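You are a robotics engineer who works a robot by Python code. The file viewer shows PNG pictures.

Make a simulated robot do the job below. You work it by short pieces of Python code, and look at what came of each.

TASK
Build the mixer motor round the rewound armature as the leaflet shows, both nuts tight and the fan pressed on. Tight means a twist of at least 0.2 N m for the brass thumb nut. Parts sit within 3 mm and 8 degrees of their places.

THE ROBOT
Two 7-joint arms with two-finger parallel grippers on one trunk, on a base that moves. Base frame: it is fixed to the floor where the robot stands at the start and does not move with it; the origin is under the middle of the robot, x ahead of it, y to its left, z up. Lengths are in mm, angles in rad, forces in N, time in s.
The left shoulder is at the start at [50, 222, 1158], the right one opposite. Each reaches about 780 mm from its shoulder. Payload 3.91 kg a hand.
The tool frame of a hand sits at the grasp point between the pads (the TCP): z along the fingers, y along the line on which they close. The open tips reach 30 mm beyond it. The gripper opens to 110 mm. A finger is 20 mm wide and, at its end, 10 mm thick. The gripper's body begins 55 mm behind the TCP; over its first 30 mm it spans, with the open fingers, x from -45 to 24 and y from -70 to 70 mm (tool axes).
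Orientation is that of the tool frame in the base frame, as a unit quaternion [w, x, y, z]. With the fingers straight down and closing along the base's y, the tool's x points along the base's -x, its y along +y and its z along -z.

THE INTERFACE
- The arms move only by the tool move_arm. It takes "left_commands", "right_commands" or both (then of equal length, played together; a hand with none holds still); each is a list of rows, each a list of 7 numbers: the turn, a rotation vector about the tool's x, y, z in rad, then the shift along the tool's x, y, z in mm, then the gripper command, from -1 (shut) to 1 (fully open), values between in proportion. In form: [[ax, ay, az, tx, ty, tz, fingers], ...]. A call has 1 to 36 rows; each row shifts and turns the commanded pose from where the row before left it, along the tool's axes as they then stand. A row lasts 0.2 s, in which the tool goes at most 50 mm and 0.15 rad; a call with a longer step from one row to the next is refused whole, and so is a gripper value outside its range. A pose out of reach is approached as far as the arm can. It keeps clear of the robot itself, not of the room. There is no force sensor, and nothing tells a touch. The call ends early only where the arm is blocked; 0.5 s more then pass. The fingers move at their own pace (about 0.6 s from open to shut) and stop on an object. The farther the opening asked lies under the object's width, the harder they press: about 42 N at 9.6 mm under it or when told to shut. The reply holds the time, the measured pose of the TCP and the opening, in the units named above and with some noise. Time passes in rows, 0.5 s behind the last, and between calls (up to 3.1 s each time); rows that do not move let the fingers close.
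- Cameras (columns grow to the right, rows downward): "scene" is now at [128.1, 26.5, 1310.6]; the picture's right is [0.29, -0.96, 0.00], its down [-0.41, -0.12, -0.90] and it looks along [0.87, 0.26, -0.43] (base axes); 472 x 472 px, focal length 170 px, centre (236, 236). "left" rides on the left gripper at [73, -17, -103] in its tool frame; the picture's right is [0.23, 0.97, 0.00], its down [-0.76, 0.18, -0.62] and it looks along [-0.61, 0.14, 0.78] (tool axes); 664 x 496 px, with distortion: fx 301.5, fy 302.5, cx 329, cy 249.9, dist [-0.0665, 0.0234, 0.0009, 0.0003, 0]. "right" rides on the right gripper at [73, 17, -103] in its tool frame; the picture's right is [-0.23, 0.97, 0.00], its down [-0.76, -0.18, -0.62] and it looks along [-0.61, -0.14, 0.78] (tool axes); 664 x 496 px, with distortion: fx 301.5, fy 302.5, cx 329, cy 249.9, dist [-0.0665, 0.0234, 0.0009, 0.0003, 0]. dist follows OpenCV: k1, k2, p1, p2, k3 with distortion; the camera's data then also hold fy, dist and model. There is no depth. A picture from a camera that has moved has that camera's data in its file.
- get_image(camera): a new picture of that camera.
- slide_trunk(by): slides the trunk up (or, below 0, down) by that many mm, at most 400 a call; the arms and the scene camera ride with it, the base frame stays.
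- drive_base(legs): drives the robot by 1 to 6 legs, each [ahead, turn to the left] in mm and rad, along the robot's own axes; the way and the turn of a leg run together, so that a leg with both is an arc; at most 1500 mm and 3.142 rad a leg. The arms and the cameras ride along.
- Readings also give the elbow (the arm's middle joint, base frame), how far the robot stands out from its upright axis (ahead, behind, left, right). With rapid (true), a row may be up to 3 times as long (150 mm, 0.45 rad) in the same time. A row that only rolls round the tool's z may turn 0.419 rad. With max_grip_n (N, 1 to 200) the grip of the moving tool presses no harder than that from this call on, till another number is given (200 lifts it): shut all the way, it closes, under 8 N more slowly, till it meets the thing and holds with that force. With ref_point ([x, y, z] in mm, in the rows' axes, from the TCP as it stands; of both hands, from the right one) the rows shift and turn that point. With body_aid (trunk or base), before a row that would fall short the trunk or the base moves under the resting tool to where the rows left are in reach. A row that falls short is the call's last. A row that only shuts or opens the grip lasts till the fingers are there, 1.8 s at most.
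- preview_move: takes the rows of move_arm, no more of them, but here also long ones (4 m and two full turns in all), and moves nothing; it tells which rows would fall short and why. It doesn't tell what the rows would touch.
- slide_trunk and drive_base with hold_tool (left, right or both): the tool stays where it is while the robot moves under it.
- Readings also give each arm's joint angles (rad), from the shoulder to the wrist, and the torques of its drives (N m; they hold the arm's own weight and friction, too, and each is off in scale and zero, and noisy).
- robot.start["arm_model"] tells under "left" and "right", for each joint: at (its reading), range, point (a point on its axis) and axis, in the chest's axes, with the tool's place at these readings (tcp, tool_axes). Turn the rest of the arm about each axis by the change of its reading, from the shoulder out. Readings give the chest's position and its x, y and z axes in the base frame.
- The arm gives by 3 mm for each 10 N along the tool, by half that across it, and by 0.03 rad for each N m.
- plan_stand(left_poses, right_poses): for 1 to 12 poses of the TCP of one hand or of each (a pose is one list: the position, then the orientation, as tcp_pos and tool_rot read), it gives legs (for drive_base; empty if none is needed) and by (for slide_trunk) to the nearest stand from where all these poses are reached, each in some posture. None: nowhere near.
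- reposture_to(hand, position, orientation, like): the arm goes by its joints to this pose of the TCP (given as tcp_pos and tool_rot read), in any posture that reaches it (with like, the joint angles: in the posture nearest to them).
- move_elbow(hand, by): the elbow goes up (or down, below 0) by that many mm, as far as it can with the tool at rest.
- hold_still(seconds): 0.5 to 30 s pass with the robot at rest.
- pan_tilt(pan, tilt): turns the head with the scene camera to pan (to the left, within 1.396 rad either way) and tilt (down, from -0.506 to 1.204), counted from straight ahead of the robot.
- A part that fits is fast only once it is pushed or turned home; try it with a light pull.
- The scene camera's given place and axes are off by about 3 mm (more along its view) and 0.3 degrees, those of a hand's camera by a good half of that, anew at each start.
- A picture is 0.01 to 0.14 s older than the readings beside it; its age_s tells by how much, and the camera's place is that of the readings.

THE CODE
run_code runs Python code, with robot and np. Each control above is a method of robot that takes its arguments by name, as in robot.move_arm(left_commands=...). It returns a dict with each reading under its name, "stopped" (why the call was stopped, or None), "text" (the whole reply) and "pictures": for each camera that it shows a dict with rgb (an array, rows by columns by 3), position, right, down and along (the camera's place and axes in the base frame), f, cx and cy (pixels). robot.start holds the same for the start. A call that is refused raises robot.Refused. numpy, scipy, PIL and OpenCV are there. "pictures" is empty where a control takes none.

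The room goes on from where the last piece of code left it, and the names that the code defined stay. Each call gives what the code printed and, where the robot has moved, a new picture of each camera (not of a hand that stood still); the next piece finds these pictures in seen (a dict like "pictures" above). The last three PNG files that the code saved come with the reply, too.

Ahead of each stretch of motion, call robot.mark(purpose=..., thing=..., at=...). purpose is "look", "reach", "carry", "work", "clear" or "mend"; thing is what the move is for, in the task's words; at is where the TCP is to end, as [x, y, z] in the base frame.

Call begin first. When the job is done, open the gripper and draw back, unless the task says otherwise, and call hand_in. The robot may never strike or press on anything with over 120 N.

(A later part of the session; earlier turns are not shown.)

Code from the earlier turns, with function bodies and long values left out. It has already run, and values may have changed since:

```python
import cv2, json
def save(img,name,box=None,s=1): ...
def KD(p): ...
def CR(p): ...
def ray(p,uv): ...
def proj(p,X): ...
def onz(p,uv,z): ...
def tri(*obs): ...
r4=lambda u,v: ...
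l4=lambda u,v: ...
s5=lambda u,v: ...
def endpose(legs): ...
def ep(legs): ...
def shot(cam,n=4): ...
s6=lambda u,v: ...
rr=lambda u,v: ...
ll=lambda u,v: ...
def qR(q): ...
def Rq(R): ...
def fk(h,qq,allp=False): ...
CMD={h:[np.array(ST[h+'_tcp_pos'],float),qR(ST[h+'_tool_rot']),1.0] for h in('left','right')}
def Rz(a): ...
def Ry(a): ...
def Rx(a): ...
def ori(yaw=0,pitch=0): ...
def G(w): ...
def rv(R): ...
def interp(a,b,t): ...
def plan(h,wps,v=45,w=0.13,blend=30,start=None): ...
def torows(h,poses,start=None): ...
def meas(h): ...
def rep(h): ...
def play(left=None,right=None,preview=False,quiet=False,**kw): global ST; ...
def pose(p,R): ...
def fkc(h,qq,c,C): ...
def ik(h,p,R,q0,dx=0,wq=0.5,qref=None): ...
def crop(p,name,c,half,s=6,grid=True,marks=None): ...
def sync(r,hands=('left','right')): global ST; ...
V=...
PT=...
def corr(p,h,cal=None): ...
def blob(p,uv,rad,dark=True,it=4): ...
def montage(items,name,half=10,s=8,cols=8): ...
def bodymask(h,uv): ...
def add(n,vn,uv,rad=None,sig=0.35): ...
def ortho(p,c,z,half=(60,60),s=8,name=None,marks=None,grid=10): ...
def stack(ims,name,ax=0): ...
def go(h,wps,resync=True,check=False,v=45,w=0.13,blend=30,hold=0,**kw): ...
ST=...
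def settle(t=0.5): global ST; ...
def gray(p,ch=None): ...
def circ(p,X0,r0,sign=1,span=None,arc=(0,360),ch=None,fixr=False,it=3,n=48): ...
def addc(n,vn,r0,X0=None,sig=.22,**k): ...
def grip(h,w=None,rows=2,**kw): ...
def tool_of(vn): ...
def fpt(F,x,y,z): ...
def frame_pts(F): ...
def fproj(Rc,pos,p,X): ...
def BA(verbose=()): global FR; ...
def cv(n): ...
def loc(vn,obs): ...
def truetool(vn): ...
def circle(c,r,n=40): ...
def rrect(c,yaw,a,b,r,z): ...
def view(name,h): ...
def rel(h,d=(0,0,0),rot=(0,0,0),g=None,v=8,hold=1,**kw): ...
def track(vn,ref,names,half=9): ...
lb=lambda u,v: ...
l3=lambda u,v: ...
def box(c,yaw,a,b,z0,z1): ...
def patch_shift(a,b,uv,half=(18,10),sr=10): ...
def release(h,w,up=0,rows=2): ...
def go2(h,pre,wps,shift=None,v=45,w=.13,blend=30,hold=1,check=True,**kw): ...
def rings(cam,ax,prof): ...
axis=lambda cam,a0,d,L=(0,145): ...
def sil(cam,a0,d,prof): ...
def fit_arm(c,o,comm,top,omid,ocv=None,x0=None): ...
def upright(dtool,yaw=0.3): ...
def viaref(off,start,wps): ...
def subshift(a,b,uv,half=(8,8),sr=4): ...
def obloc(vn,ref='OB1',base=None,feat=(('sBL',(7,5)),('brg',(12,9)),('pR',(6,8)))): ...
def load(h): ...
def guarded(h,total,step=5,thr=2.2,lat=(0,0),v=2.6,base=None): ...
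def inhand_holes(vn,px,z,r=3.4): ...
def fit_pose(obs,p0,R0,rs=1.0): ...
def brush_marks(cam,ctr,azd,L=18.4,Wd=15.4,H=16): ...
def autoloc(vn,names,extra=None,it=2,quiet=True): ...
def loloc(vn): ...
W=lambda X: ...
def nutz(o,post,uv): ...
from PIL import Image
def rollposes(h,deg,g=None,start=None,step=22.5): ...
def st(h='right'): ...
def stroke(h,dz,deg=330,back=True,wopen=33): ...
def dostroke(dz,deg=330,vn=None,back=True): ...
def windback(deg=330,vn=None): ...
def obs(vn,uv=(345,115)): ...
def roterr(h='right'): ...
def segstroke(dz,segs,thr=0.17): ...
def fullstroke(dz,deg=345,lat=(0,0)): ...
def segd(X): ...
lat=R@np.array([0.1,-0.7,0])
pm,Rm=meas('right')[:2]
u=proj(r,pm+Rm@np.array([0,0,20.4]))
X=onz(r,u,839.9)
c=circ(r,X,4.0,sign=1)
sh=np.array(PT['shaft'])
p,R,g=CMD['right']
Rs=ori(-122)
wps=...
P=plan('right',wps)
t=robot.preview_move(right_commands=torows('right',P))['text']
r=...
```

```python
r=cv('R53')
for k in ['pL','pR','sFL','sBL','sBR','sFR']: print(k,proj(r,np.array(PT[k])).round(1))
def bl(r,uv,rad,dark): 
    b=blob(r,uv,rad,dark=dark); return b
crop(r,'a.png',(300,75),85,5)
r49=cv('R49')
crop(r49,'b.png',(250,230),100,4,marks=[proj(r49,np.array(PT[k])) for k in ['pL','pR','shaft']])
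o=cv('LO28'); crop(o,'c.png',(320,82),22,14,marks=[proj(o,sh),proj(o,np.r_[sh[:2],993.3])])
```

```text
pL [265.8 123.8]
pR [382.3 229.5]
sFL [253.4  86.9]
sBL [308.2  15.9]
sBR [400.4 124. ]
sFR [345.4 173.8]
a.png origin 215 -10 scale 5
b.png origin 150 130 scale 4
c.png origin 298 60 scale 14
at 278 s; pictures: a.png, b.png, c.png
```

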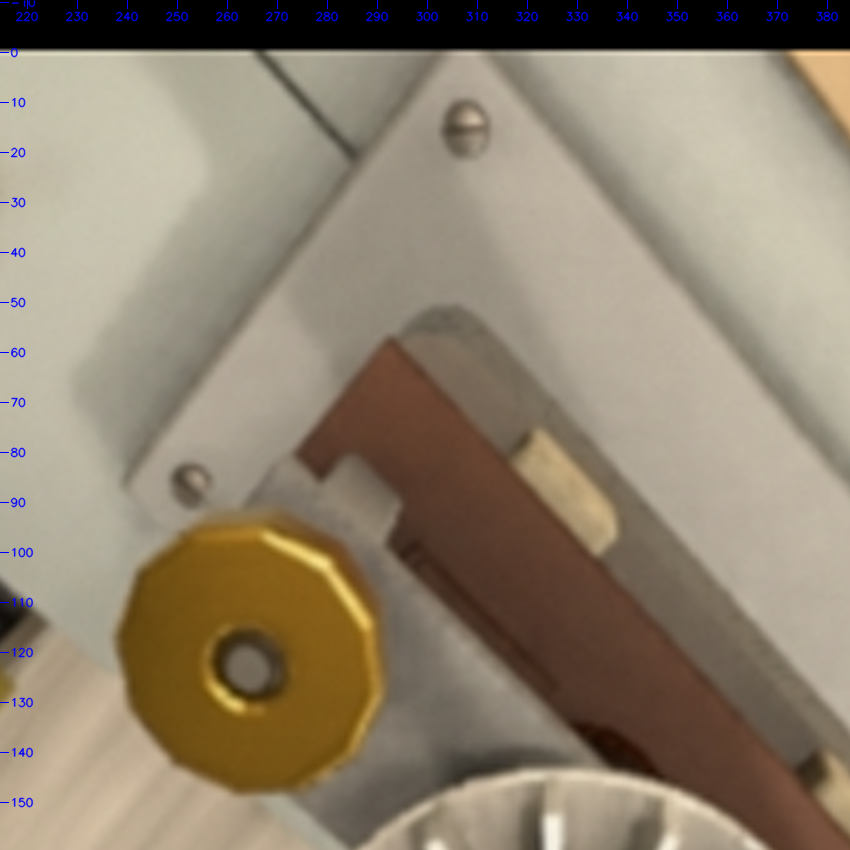

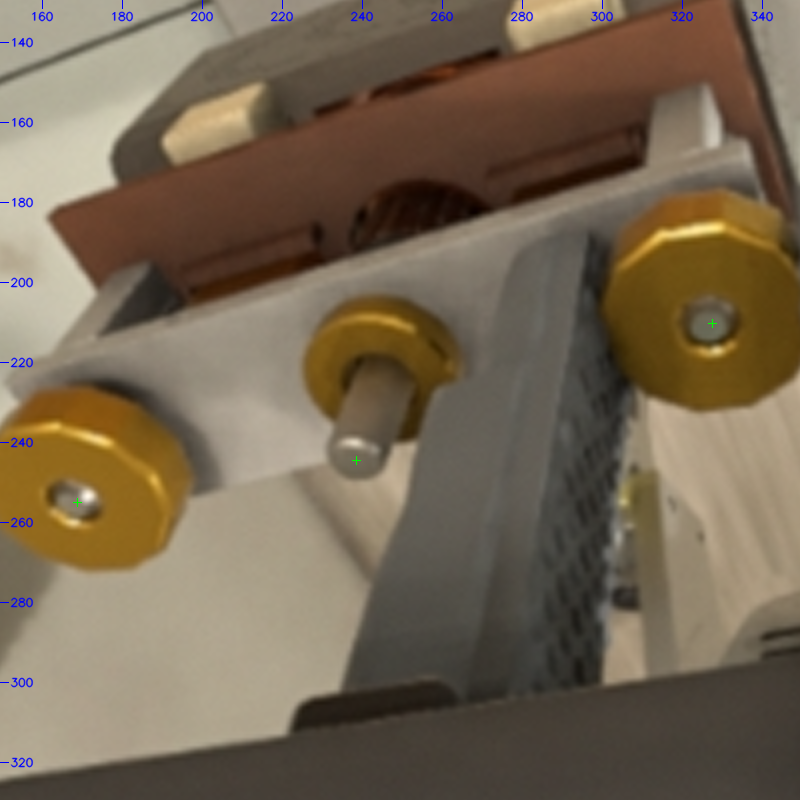

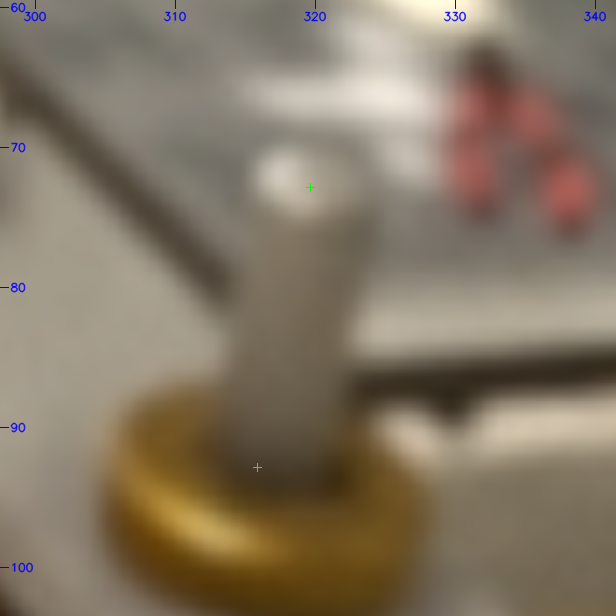

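```python
ob={'pL':((263.8,123.0),0.4),'pR':((381.7,229.3),0.4),'sFL':((252.7,86.6),0.5),'sBL':((307.8,15.3),0.5),'sBR':((400.1,123.4),0.5)}
loc('R53',{k:(np.array(v),s) for k,(v,s) in ob.items()}); r=cv('R53')
B=tri((r,(327.4,209.2)),(cv('LO37'),(327.2,47.2))); print('bore top',B)
tp=truetool('R53'); print('tool',tp[0].round(2),(tp[0]+tp[1]@np.array([-0.28,0.07,20.5])).round(2),tp[1][:,2].round(4))
loc('R49',{'pL':(np.array([167.7,254.3]),0.4),'pR':(np.array([326.7,210.5]),0.4),'sBL':(np.array([203,110.]),1.0),'sBR':(np.array([337,59.]),1.0),'sFR':(np.array([360,146.]),1.0)})
S=tri((cv('R49'),(238.8,243.8)),(cv('LO28'),(319.7,72.3))); print('shaft top',S)
```

```text
loc R53 [ 0.69  0.09  0.69 -0.01 -0.53 -0.03] res {'pL': [0.4, 0.1], 'pR': [-0.2, -0.0], 'sFL': [-0.0, -0.1], 'sBL': [-0.3, -0.1], 'sBR': [-0.1, 0.2]}
bore top (array([ 633.74,  224.66, 1029.11]), array([0.28, 0.28]))
tool [ 633.68  224.4  1048.62] [ 633.6   224.07 1028.12] [ 0. -0. -1.]
loc R49 [ 0.42  0.12  0.04 -0.02  0.72 -1.62] res {'pL': [0.2, 0.4], 'pR': [-0.1, -0.3], 'sBL': [-0.5, -0.4], 'sBR': [0.0, -0.2], 'sFR': [0.3, 0.3]}
shaft top (array([ 634.84,  223.07, 1009.76]), array([0.19, 0.19]))
at 278 s; pictures: none, as the robot has not moved
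```

```python
p,R,g=CMD['right']
play(right=[[p+np.array([0.8,-0.7,-2.2]),R.copy(),-1.0],[p+np.array([1.2,-1.0,-4.0]),R.copy(),-1.0]],quiet=True); st()
r=view('R54','right'); o=obs('LO38',(322,65))
def tmatch(a,b,uv,half=7,search=14):
    ga=cv2.cvtColor(a['rgb'],cv2.COLOR_RGB2GRAY).astype(np.float32); gb=cv2.cvtColor(b['rgb'],cv2.COLOR_RGB2GRAY).astype(np.float32)
    s=4
    T=cv2.resize(cv2.getRectSubPix(ga,(2*half+1,2*half+1),tuple(map(float,uv))),None,fx=s,fy=s,interpolation=cv2.INTER_CUBIC)
    I=cv2.resize(cv2.getRectSubPix(gb,(2*(half+search)+1,2*(half+search)+1),tuple(map(float,uv))),None,fx=s,fy=s,interpolation=cv2.INTER_CUBIC)
    M=cv2.matchTemplate(I,T,cv2.TM_CCOEFF_NORMED); j,i=np.unravel_index(M.argmax(),M.shape)
    return np.array(uv)+np.array([i,j])/s-search, float(M.max())
OB53=ob
def locfan(vn,ref='R53',obr=None):
    obr=obr or OB53; ob2={}
    for k,(v,s) in obr.items():
        uv,sc=tmatch(cv(ref),cv(vn),v)
        if sc>0.8: ob2[k]=(uv,s)
    loc(vn,ob2); return {k:(v[0],v[1]) for k,v in ob2.items()}
ob54=locfan('R54')
ub,sc=tmatch(cv('R53'),cv('R54'),(327.4,209.2),half=16,search=4); uo,sc2=tmatch(cv('LO37'),cv('LO38'),(327.2,47.2),half=8)
print(ub,sc,uo,sc2)
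print('bore top',tri((cv('R54'),ub),(cv('LO38'),uo)))
tp=truetool('R54'); print((tp[0]+tp[1]@np.array([-0.28,0.07,20.5])).round(2))
crop(cv('R54'),'b.png',(327,195),80,5,marks=[(327.4,209.3)])
```

```text
t 278.5 tcp [634.1, 224.0, 1045.4] w 52.7 q7 0.665 tq [10.3, 1.1, 4.11, -0.93, 0.01, 0.06, -0.02] load 14.41 stop None
a.png origin 277 20 scale 8
loc R54 [ 1.15 -0.63  0.41 -0.44  0.43  0.17] res {'pL': [0.3, -0.2], 'pR': [-0.1, -0.0], 'sFL': [-0.1, 0.1], 'sBL': [-0.2, 0.2], 'sBR': [0.1, 0.1]}
[327.4 209.2] 0.9819859862327576 [323.7  51.7] 0.9095026254653931
bore top (array([ 635.34,  223.67, 1025.51]), array([0.24, 0.24]))
[ 635.03  222.98 1024.22]
b.png origin 247 115 scale 5
at 279 s; pictures: scene, right, a.png, b.png
```

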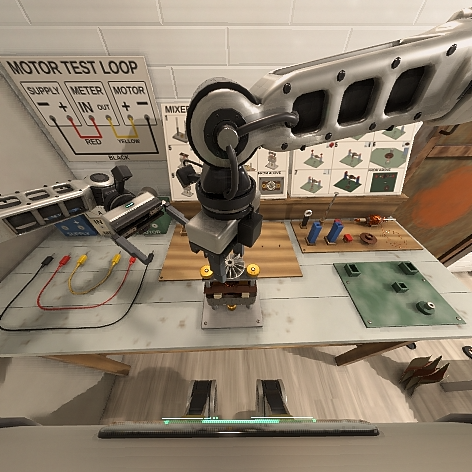

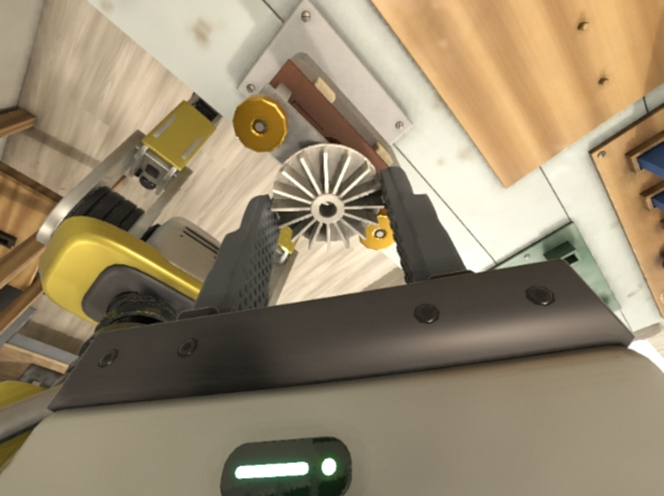

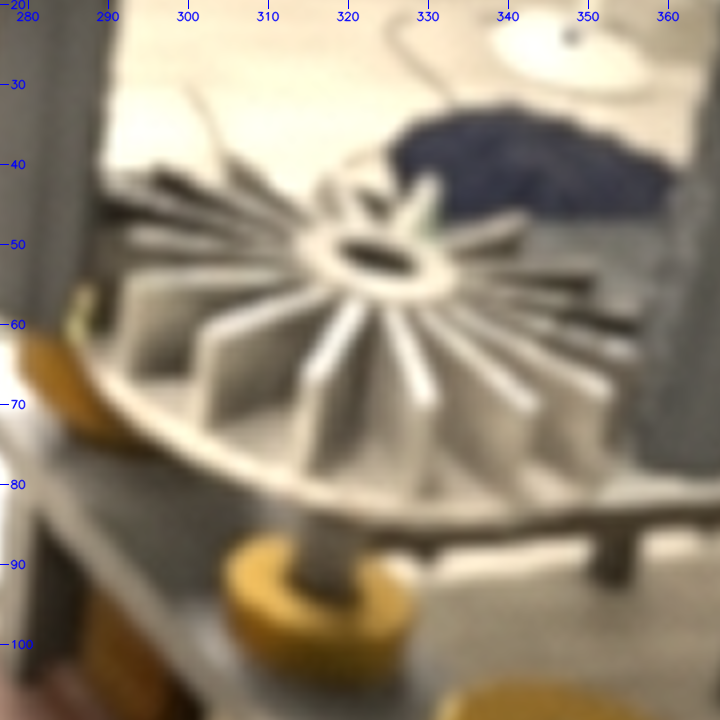

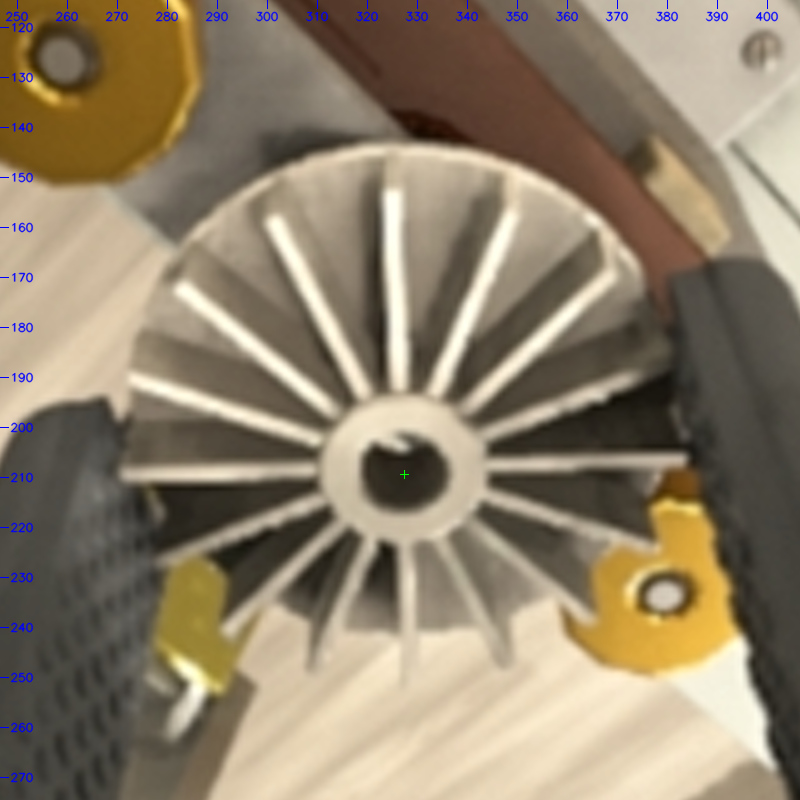

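```python
robot.mark(purpose='work',thing='fan, pressed onto the shaft',at=[634.9,223.4,1029])
p,R,g=CMD['right']; FZ0=p[2]; l0=14.5
def fanz(vn,ref='LO37',uv=(327.2,47.2)):
    u,sc=tmatch(cv(ref),cv(vn),uv,half=7,search=40) if False else (None,None)
    return u,sc
p0=p+np.array([-0.2,0.05,0])
play(right=[[p0+np.array([0,0,-d]),R.copy(),-1.0] for d in (2.5,5,7)],quiet=True); st()
if load('right')>l0-2.0:
    play(right=[[p0+np.array([0,0,-d]),R.copy(),-1.0] for d in (9.5,12)],quiet=True); st()
print('cmd down',FZ0-CMD['right'][0][2])
o=obs('LO39',(322,70)); r=view('R55','right'); crop(r,'b.png',(327,195),80,5,marks=[(327.4,209.3)])
```

```text
t 279.3 tcp [634.2, 224.0, 1038.2] w 52.7 q7 0.67 tq [10.7, 0.66, 3.87, -1.0, -0.06, 0.23, 0.0] load 14.57 stop None
t 280.0 tcp [635.8, 223.5, 1034.5] w 52.7 q7 0.674 tq [10.36, 1.4, 3.14, -0.33, 0.01, 0.58, -0.01] load 13.50 stop None
cmd down 12.0
a.png origin 277 25 scale 8
b.png origin 247 115 scale 5
at 280 s; pictures: scene, right, a.png, b.png
```

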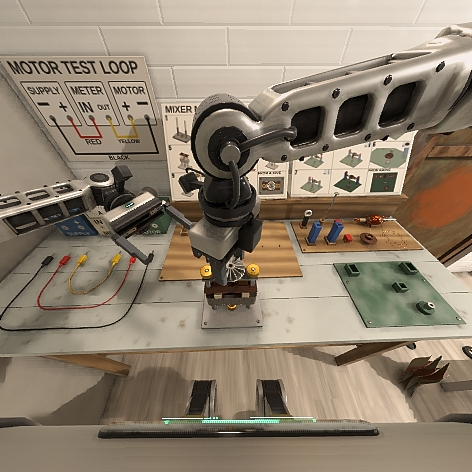

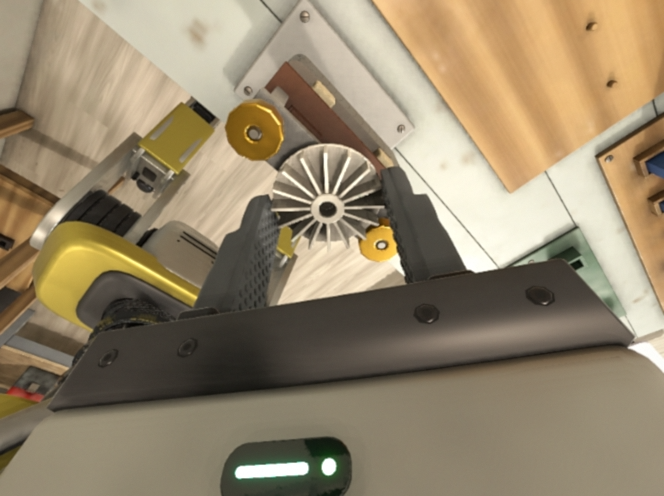

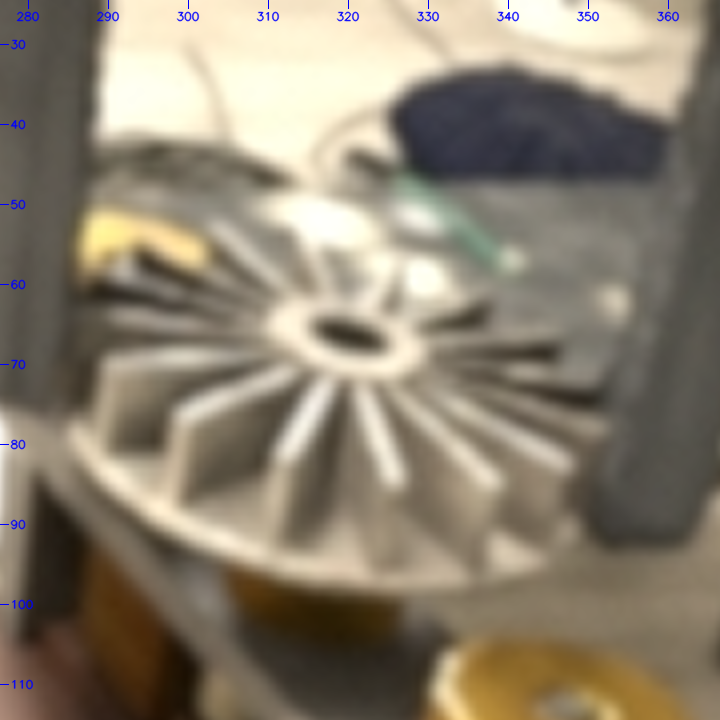

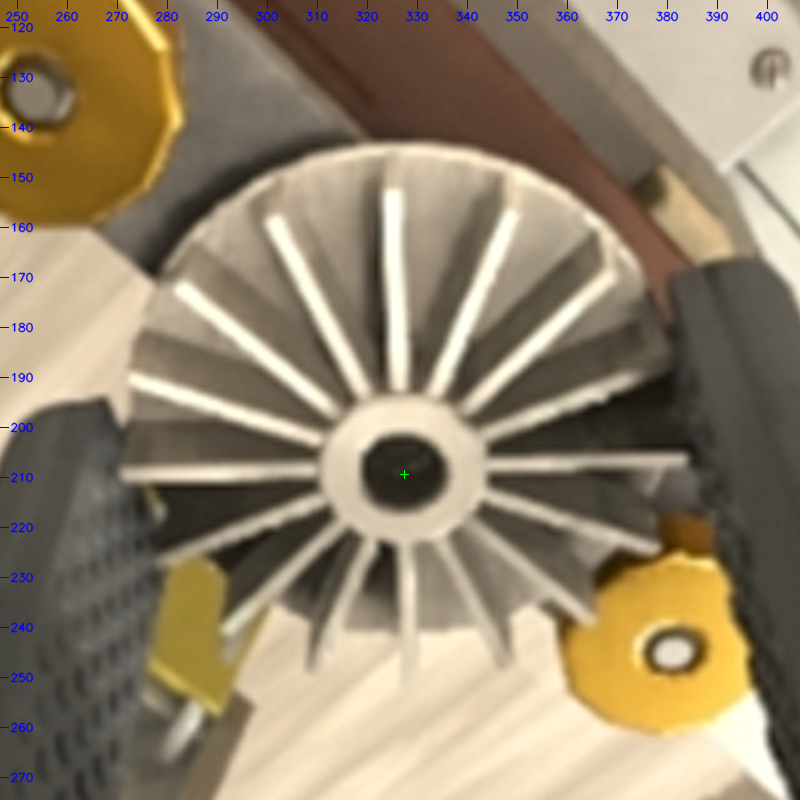

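```python
shx=np.array([634.9,223.4,1009.7])
def hubz(vn,guess=(320,70)):
    a,b=cv('LO39'),cv(vn)
    u,sc=tmatch(a,b,(320.3,66.5),half=8,search=14)
    return nutz(b,shx,u),u,sc
print('now',nutz(cv('LO39'),shx,(320.3,66.5)), 'free ref',nutz(cv('LO38'),shx,(323.7,51.7)))
def press(dz,vn,n=2):
    p,R,g=CMD['right']
    play(right=[[p+np.array([0,0,-dz*(i+1)/n]),R.copy(),-1.0] for i in range(n)],quiet=True); st()
    import io,contextlib
    with contextlib.redirect_stdout(io.StringIO()):
        o=obs(vn,(322,75)); r=view(vn+'r','right')
    hz,u,sc=hubz(vn); ub,s2=tmatch(cv('R53'),cv(vn+'r'),(327.4,209.2),half=16,search=8)
    print('  cmd z %.1f hub z %.1f'%(CMD['right'][0][2],hz[0]),hz[1].round(1),round(sc,2),'give %.1f'%(ST['right_tcp_pos'][2]-CMD['right'][0][2]),'in hand',ub,round(s2,2))
    return hz[0]
z1=press(4.5,'LO40')
z2=press(4.0,'LO41')
crop(cv('LO41r'),'b.png',(327,195),80,5,marks=[(327.4,209.3)])
```

```text
now (np.float64(1014.3000000000001), array([0.35, 0.12])) free ref (np.float64(1025.4), array([-0.04, -0.04]))
t 280.7 tcp [635.6, 223.2, 1028.5] w 52.7 q7 0.675 tq [10.46, 1.45, 3.36, -0.82, -0.35, 0.7, 0.03] load 13.82 stop None
  cmd z 1029.0 hub z 1009.7 [0.8 0.2] 0.63 give -0.5 in hand [327.4 209.2] 0.83
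t 281.3 tcp [635.5, 222.9, 1027.0] w 52.7 q7 0.675 tq [8.61, 0.55, 1.99, -0.8, -0.54, 0.51, -0.03] load 10.60 stop None
  cmd z 1025.0 hub z 1007.2 [0.5 0. ] 0.87 give 2.0 in hand [327.4 208.7] 0.71
b.png origin 247 115 scale 5
at 281 s; pictures: scene, right, a.png, b.png
```

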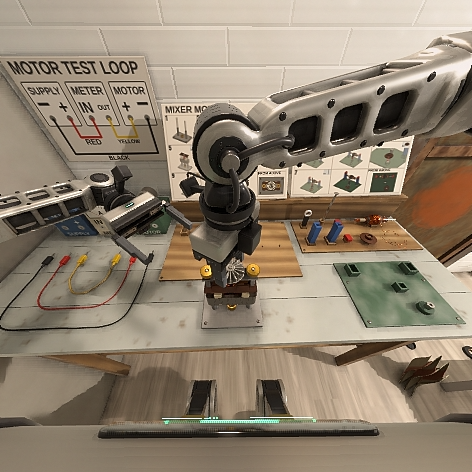

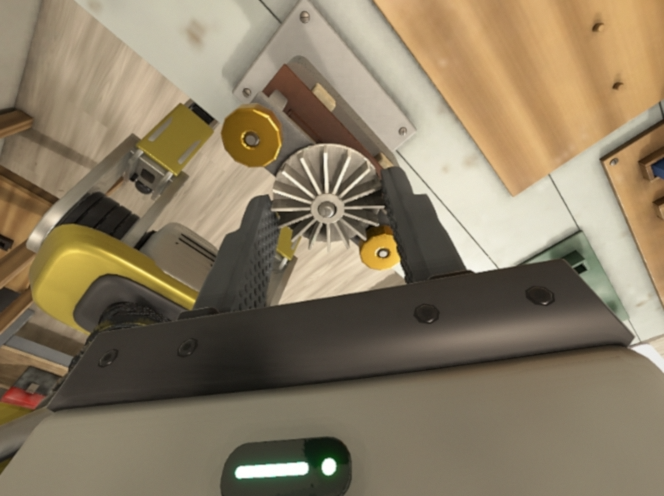

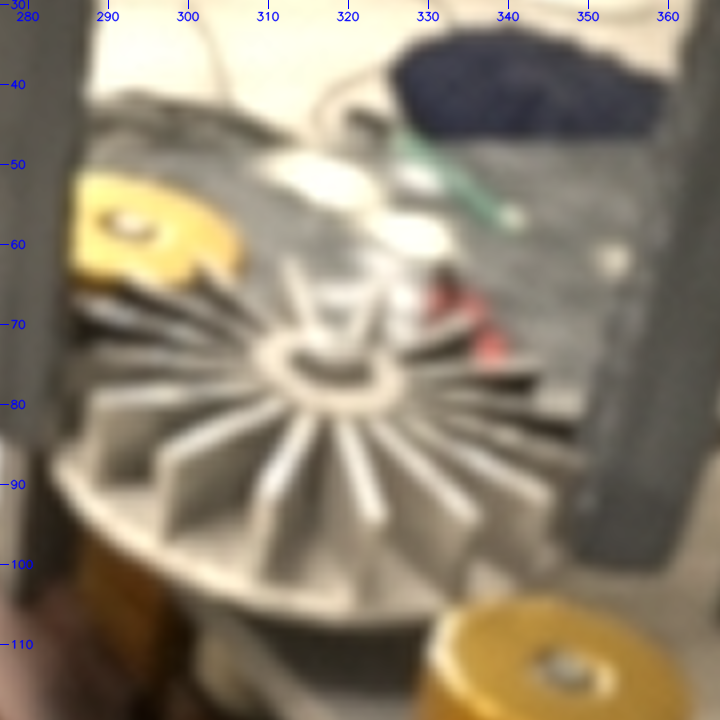

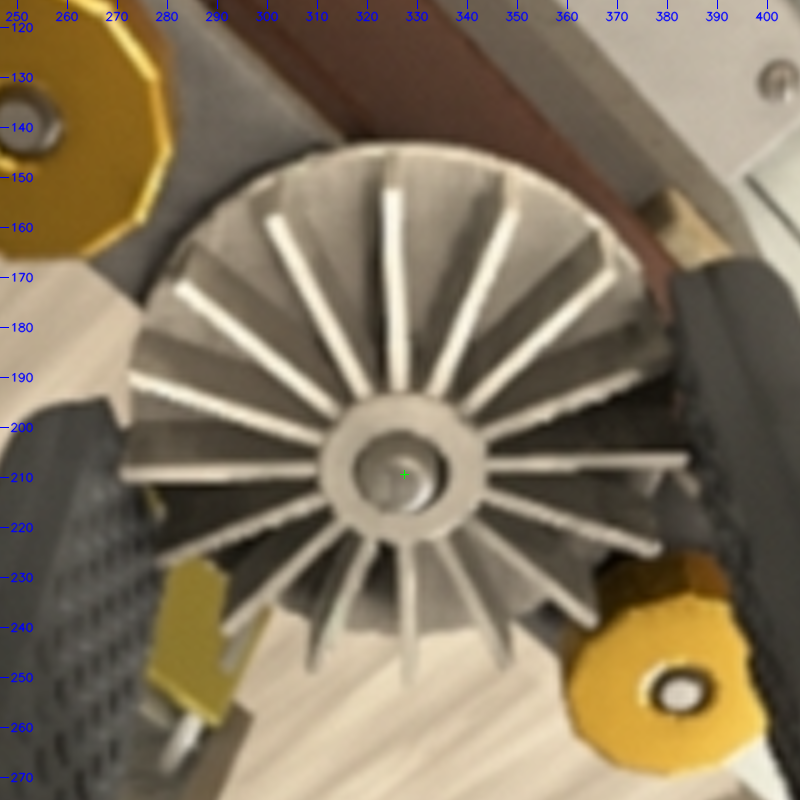

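```python
def hubz(vn):
    a,b=cv('LO41'),cv(vn)
    u,sc=tmatch(a,b,(314,88),half=12,search=8)   # front blades
    u=u-np.array([314,88])+np.array([317.9,75.7])
    return nutz(b,shx,u),u,sc
print(hubz('LO41'))
z3=press(4.0,'LO42')
z4=press(4.0,'LO43')
crop(cv('LO43r'),'b.png',(327,195),80,5,marks=[(327.4,209.3)])
```

```text
((np.float64(1007.4000000000001), array([0.69, 0.09])), array([317.9,  75.7]), 0.9996840953826904)
t 282.0 tcp [635.3, 224.0, 1027.5] w 52.7 q7 0.675 tq [6.33, 0.6, -0.18, 0.24, -0.59, 0.21, 0.01] load 6.15 stop None
  cmd z 1021.0 hub z 1007.0 [0.6 0.1] 0.99 give 6.5 in hand [327.4 208.7] 0.71
t 283.0 tcp [636.0, 224.6, 1026.9] w 53.1 q7 0.677 tq [5.53, -0.29, -1.04, 0.82, -0.13, 0.36, 0.09] load 4.49 stop None
  cmd z 1017.0 hub z 1007.2 [0.7 0.1] 0.99 give 9.9 in hand [327.4  211.45] 0.68
b.png origin 247 115 scale 5
at 283 s; pictures: scene, a.png, b.png
```

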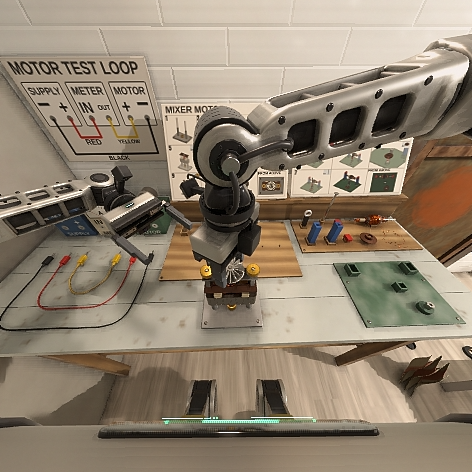

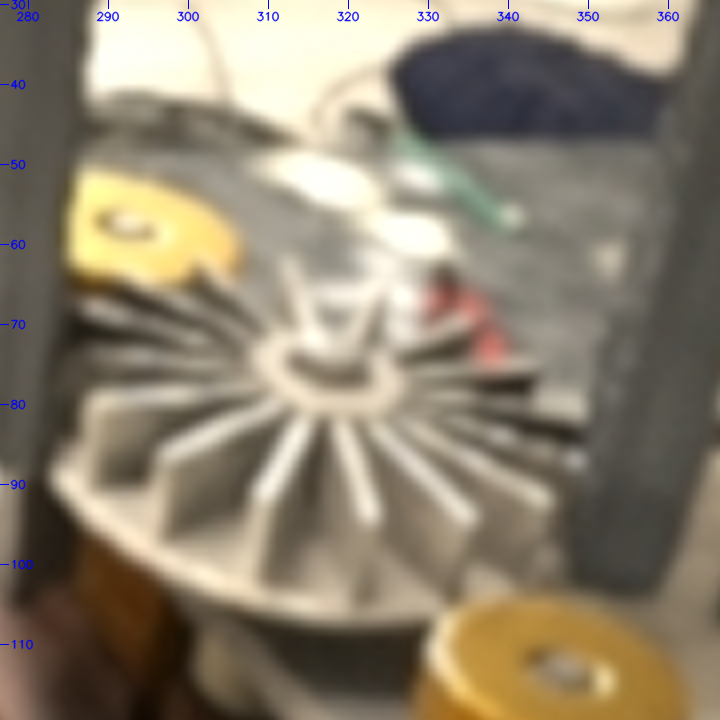

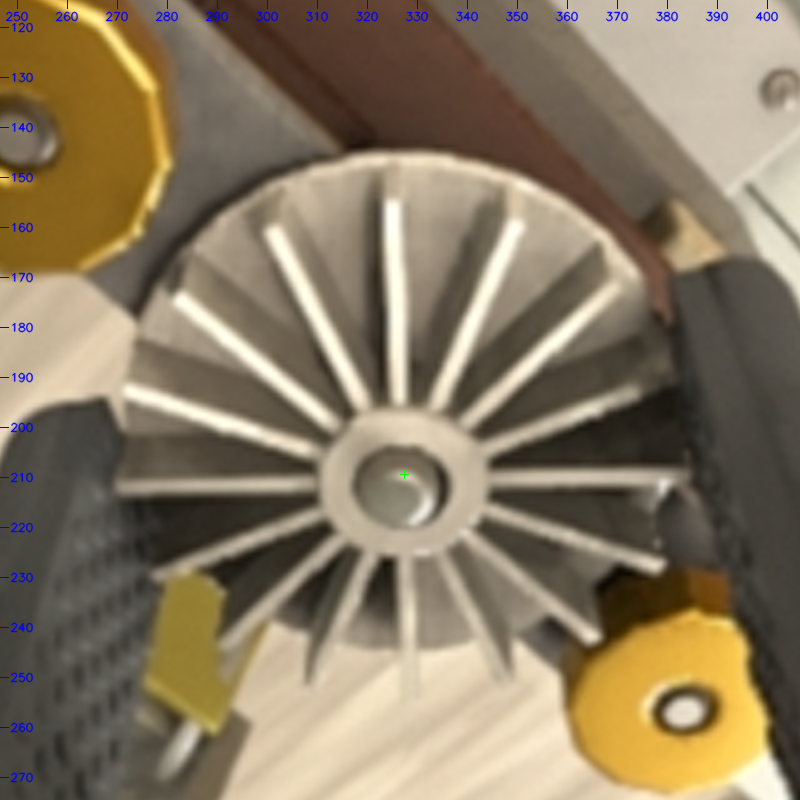

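```python
z5=press(-11.3,'LO44',n=4)
crop(cv('LO44r'),'b.png',(327,195),80,5,marks=[(327.4,209.3)])
crop(cv('LO43'),'c.png',(322,75),45,8)
```

```text
t 284.2 tcp [634.4, 224.1, 1026.8] w 53.1 q7 0.675 tq [12.45, 3.2, 5.14, -1.52, -0.14, 0.91, -0.07] load 17.59 stop None
  cmd z 1028.3 hub z 1008.5 [0.3 0.1] 0.97 give -1.5 in hand [327.15 211.95] 0.73
b.png origin 247 115 scale 5
c.png origin 277 30 scale 8
at 284 s; pictures: scene, a.png, b.png, c.png
```

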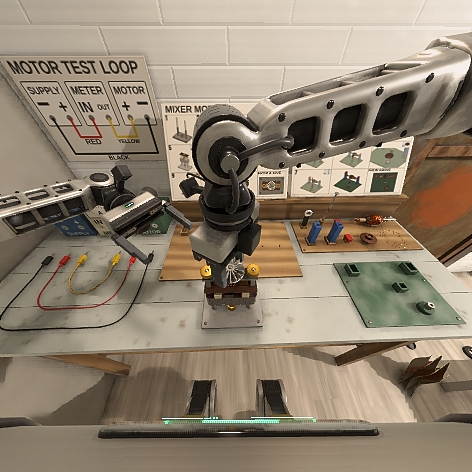

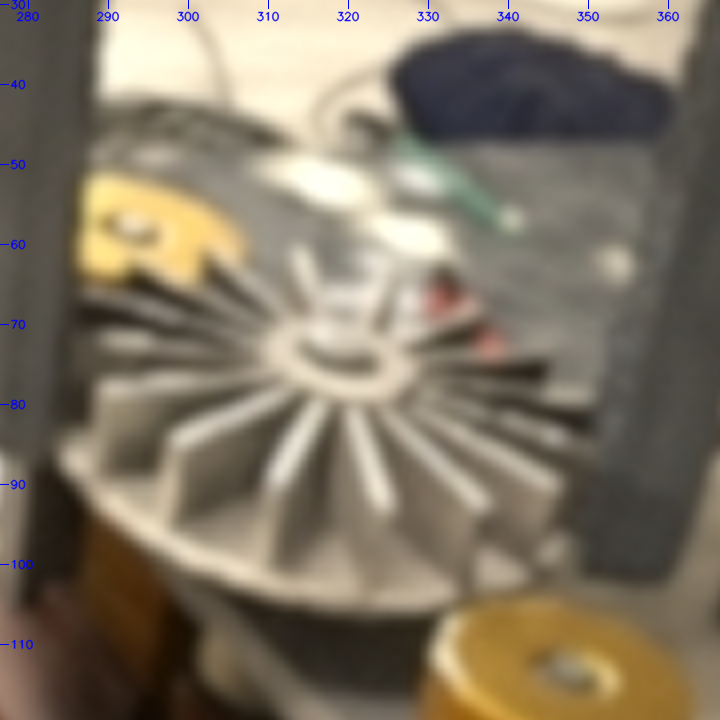

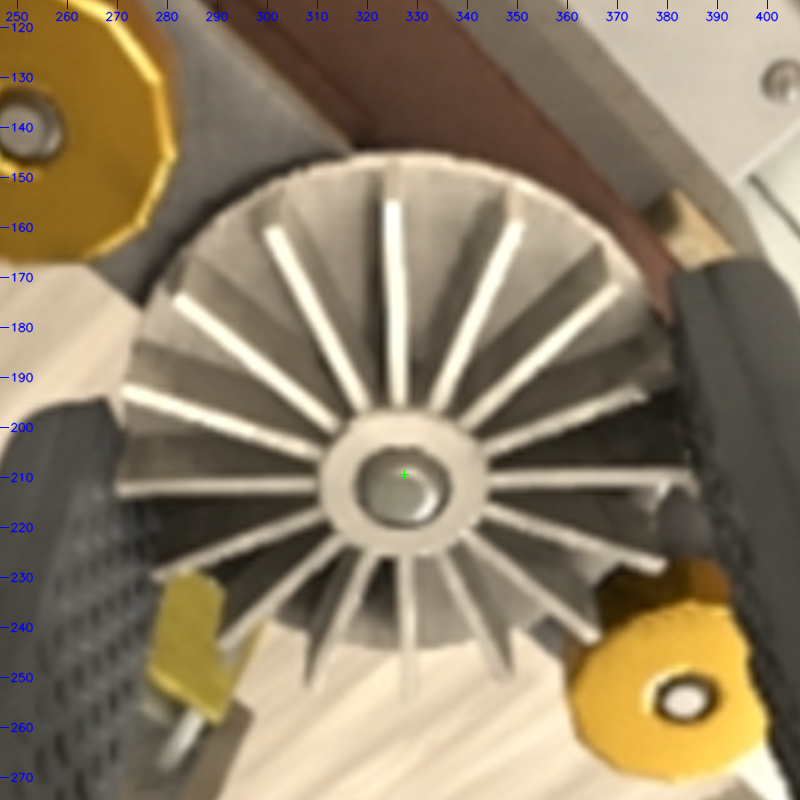

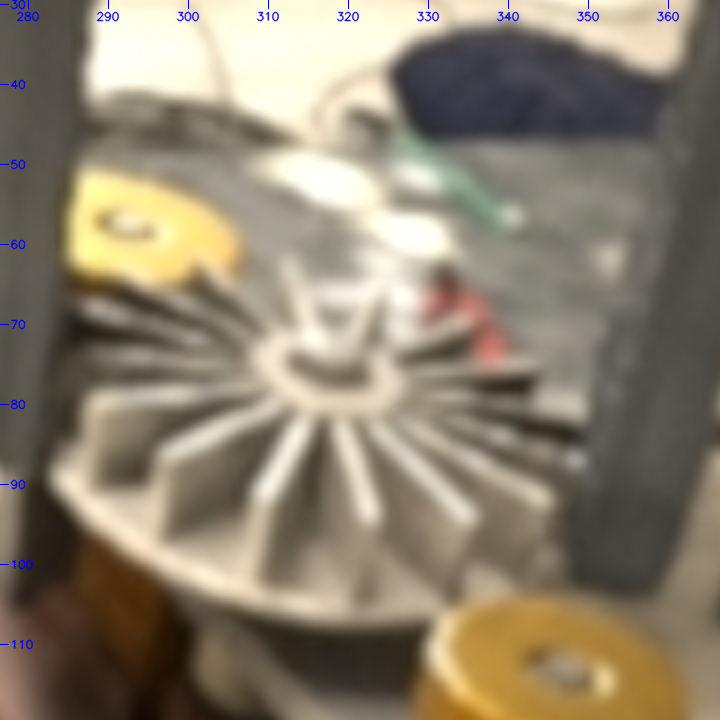

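```python
def zoom(c,uv,half=16,s=14):
    im=cv2.getRectSubPix(c['rgb'],(2*half+1,2*half+1),tuple(map(float,uv)))
    return cv2.resize(im,None,fx=s,fy=s,interpolation=cv2.INTER_CUBIC)
def hubc(vn):
    # hub centre from the blades (mask the bore)
    a=cv('R53'); b=cv(vn); pts=[]
    for d in [(0,-25),(-25,0),(25,-3),(0,22)]:
        u,sc=tmatch(a,b,(327.4+d[0],209.2+d[1]),half=9,search=6); pts.append(u-np.array(d))
    return np.median(pts,0)
names=['LO40r','LO41r','LO43r','LO44r']
cs=[hubc(n) for n in names]; print(cs)
row=np.hstack([zoom(cv(n),c,14,11) for n,c in zip(names,cs)])
uo=[(318.3,72.5),(317.9,75.7),(317.7,76.0),(319.0,74.2)]
row2=np.hstack([zoom(cv(n[:-1]),c,14,11) for n,c in zip(names,uo)])
im=np.vstack([row,row2]).copy()
H=row.shape[0]
for y in (H//2,H+H//2): im[y,::6]=(0,255,0)
Image.fromarray(im).save('a.png')
```

```text
[array([327.4, 209.2]), array([327.4, 209.2]), array([327.4 , 211.95]), array([327.27, 212.2 ])]
at 284 s; pictures: a.png
```

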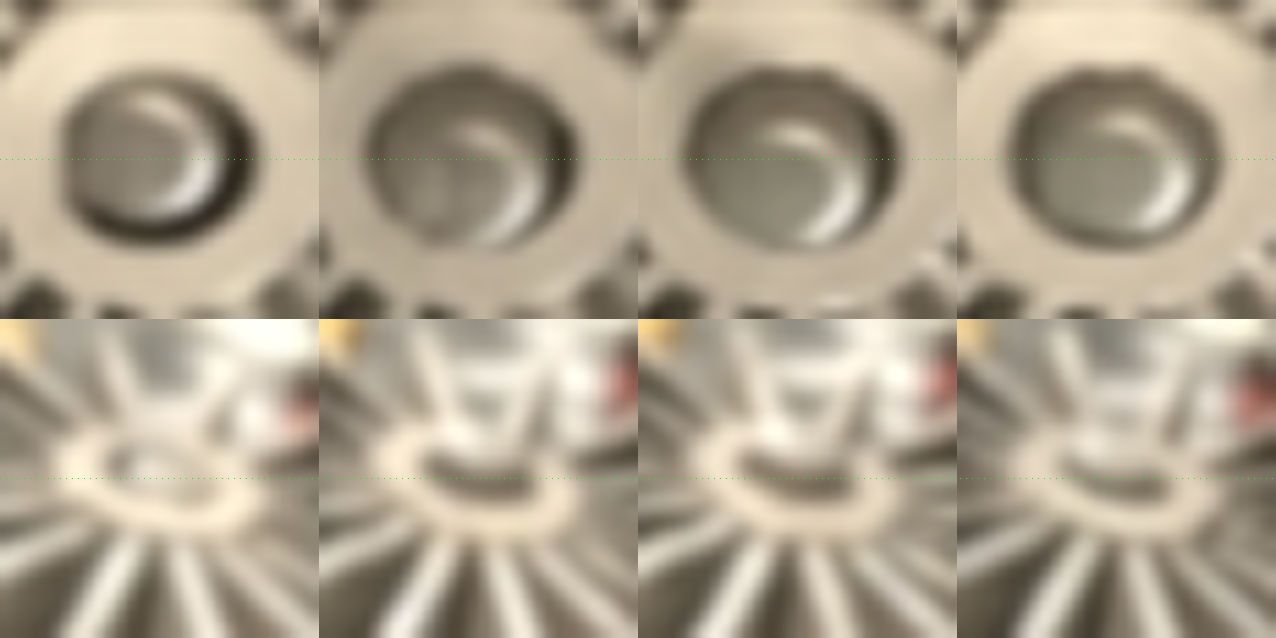

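```python
z6=press(-2.5,'LO45',n=2)
names=['LO43r','LO44r','LO45r']
cs=[hubc(n) for n in names]; print(cs)
row=np.hstack([zoom(cv(n),c,14,11) for n,c in zip(names,cs)])
uo=[hubz(n[:-1])[1] for n in names]
row2=np.hstack([zoom(cv(n[:-1]),c,14,11) for n,c in zip(names,uo)])
im=np.vstack([row,row2]).copy()
for y in (H//2,H+H//2): im[y,::6]=(0,255,0)
Image.fromarray(im).save('b.png')
```

```text
t 285.1 tcp [636.4, 222.9, 1029.3] w 53.1 q7 0.672 tq [12.01, 1.95, 4.37, -1.23, -0.11, 1.12, -0.01] load 16.38 stop None
  cmd z 1030.8 hub z 1012.2 [1.1 0.2] 0.97 give -1.5 in hand [327.4 212.2] 0.93
[array([327.4 , 211.95]), array([327.27, 212.2 ]), array([327.4, 212.2])]
at 285 s; pictures: scene, right, a.png, b.png
```

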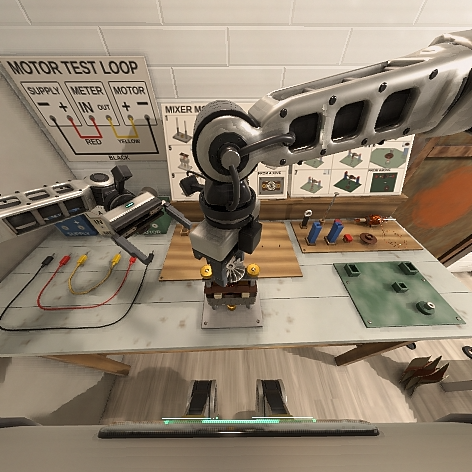

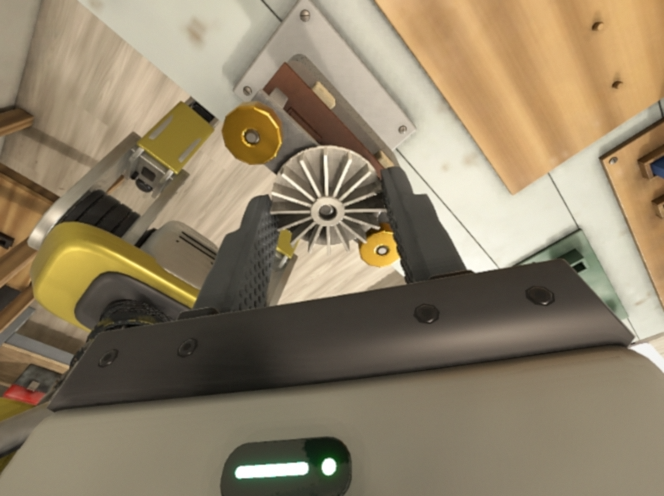

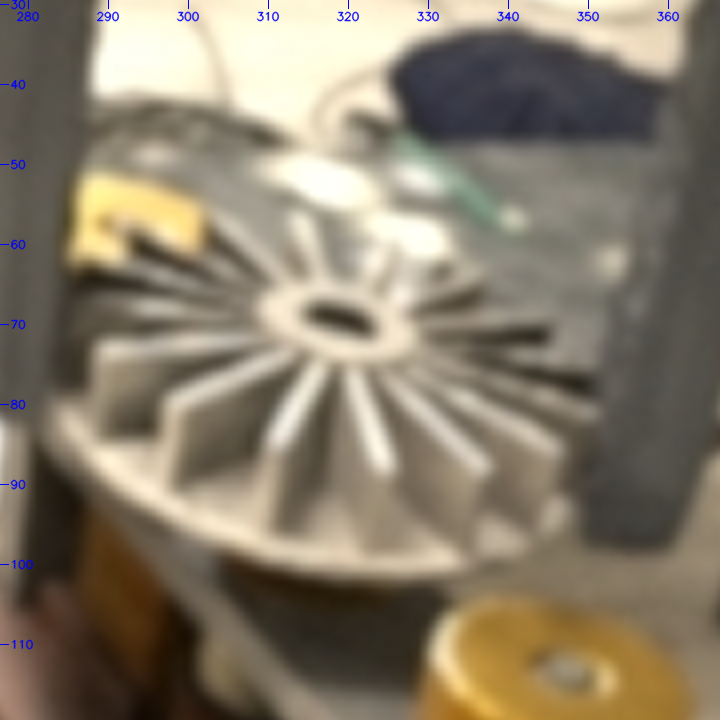

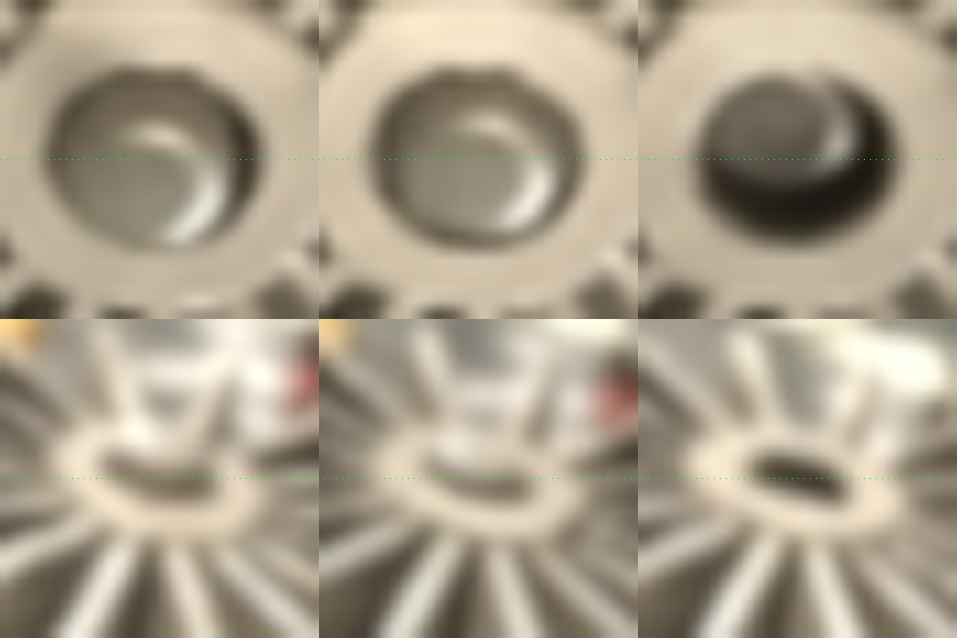

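```python
s=seen['scene']
print({k:(np.round(v,1).tolist() if k!='rgb' else None) for k,v in s.items() if k in ('position','along')})
try:
    Xp=tri((s,(243,186)),(cv('R44'),(28,352))); print(Xp)
except Exception as e: print('ERR',e)
Xl=Xp[0]
cands=[]
for n in V:
    try:
        c=cv(n); d=(Xl-np.array(c['position'])); z=d@np.array(c['along'])
        if z<=50: continue
        u=proj(c,Xl)
        if 25<u[0]<640 and 25<u[1]<470:
            sc=np.linalg.norm(proj(c,Xl+[0,10,0])-u)*np.linalg.norm(proj(c,Xl+[0,0,10])-u)
            cands.append((round(float(np.sqrt(sc)),1),n,u.round().tolist()))
    except Exception as e: pass
cands.sort(reverse=True); print(cands[:40])
```

```text
{'position': [456.5, 217.0, 1274.3], 'along': [0.7, -0.0, -0.7]}
(array([995.55, 176.61, 975.49]), array([6.02, 6.02]))
[(12.6, 'L22', [412.0, 337.0]), (11.3, 'R44', [36.0, 349.0]), (10.7, 'L21', [402.0, 296.0]), (10.5, 'LB', [244.0, 215.0]), (9.1, 'R39', [516.0, 419.0]), (8.1, 'R38', [421.0, 438.0]), (7.8, 'R37', [326.0, 444.0]), (7.8, 'R36', [324.0, 443.0]), (7.5, 'L3', [528.0, 337.0]), (5.6, 'R1', [404.0, 295.0]), (5.2, 'L0', [174.0, 402.0]), (4.8, 'R0', [508.0, 370.0])]
at 285 s; pictures: none, as the robot has not moved
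```

```python
def wall(c,X,half=(95,55),s=6):
    ys=X[1]+half[0]-np.arange(int(2*half[0]*s))/s; zs=X[2]+half[1]-np.arange(int(2*half[1]*s))/s
    Y,Z=np.meshgrid(ys,zs); P3=np.stack([np.full(Y.shape,X[0]),Y,Z],-1).reshape(-1,3)
    U=np.asarray(proj(c,P3)).reshape(Y.shape+(2,)).astype(np.float32)
    return cv2.remap(c['rgb'],U[...,0],U[...,1],cv2.INTER_CUBIC)
ims=[wall(cv(n),Xl,(100,55),4) for n in ['LB','L21','L22','R44']]
Image.fromarray(np.vstack([np.hstack(ims[:2]),np.hstack(ims[2:])])).save('a.png')
crop(cv('LB'),'b.png',(244,215),55,8,grid=False)
```

```text
b.png origin 189 160 scale 8
at 285 s; pictures: a.png, b.png
```

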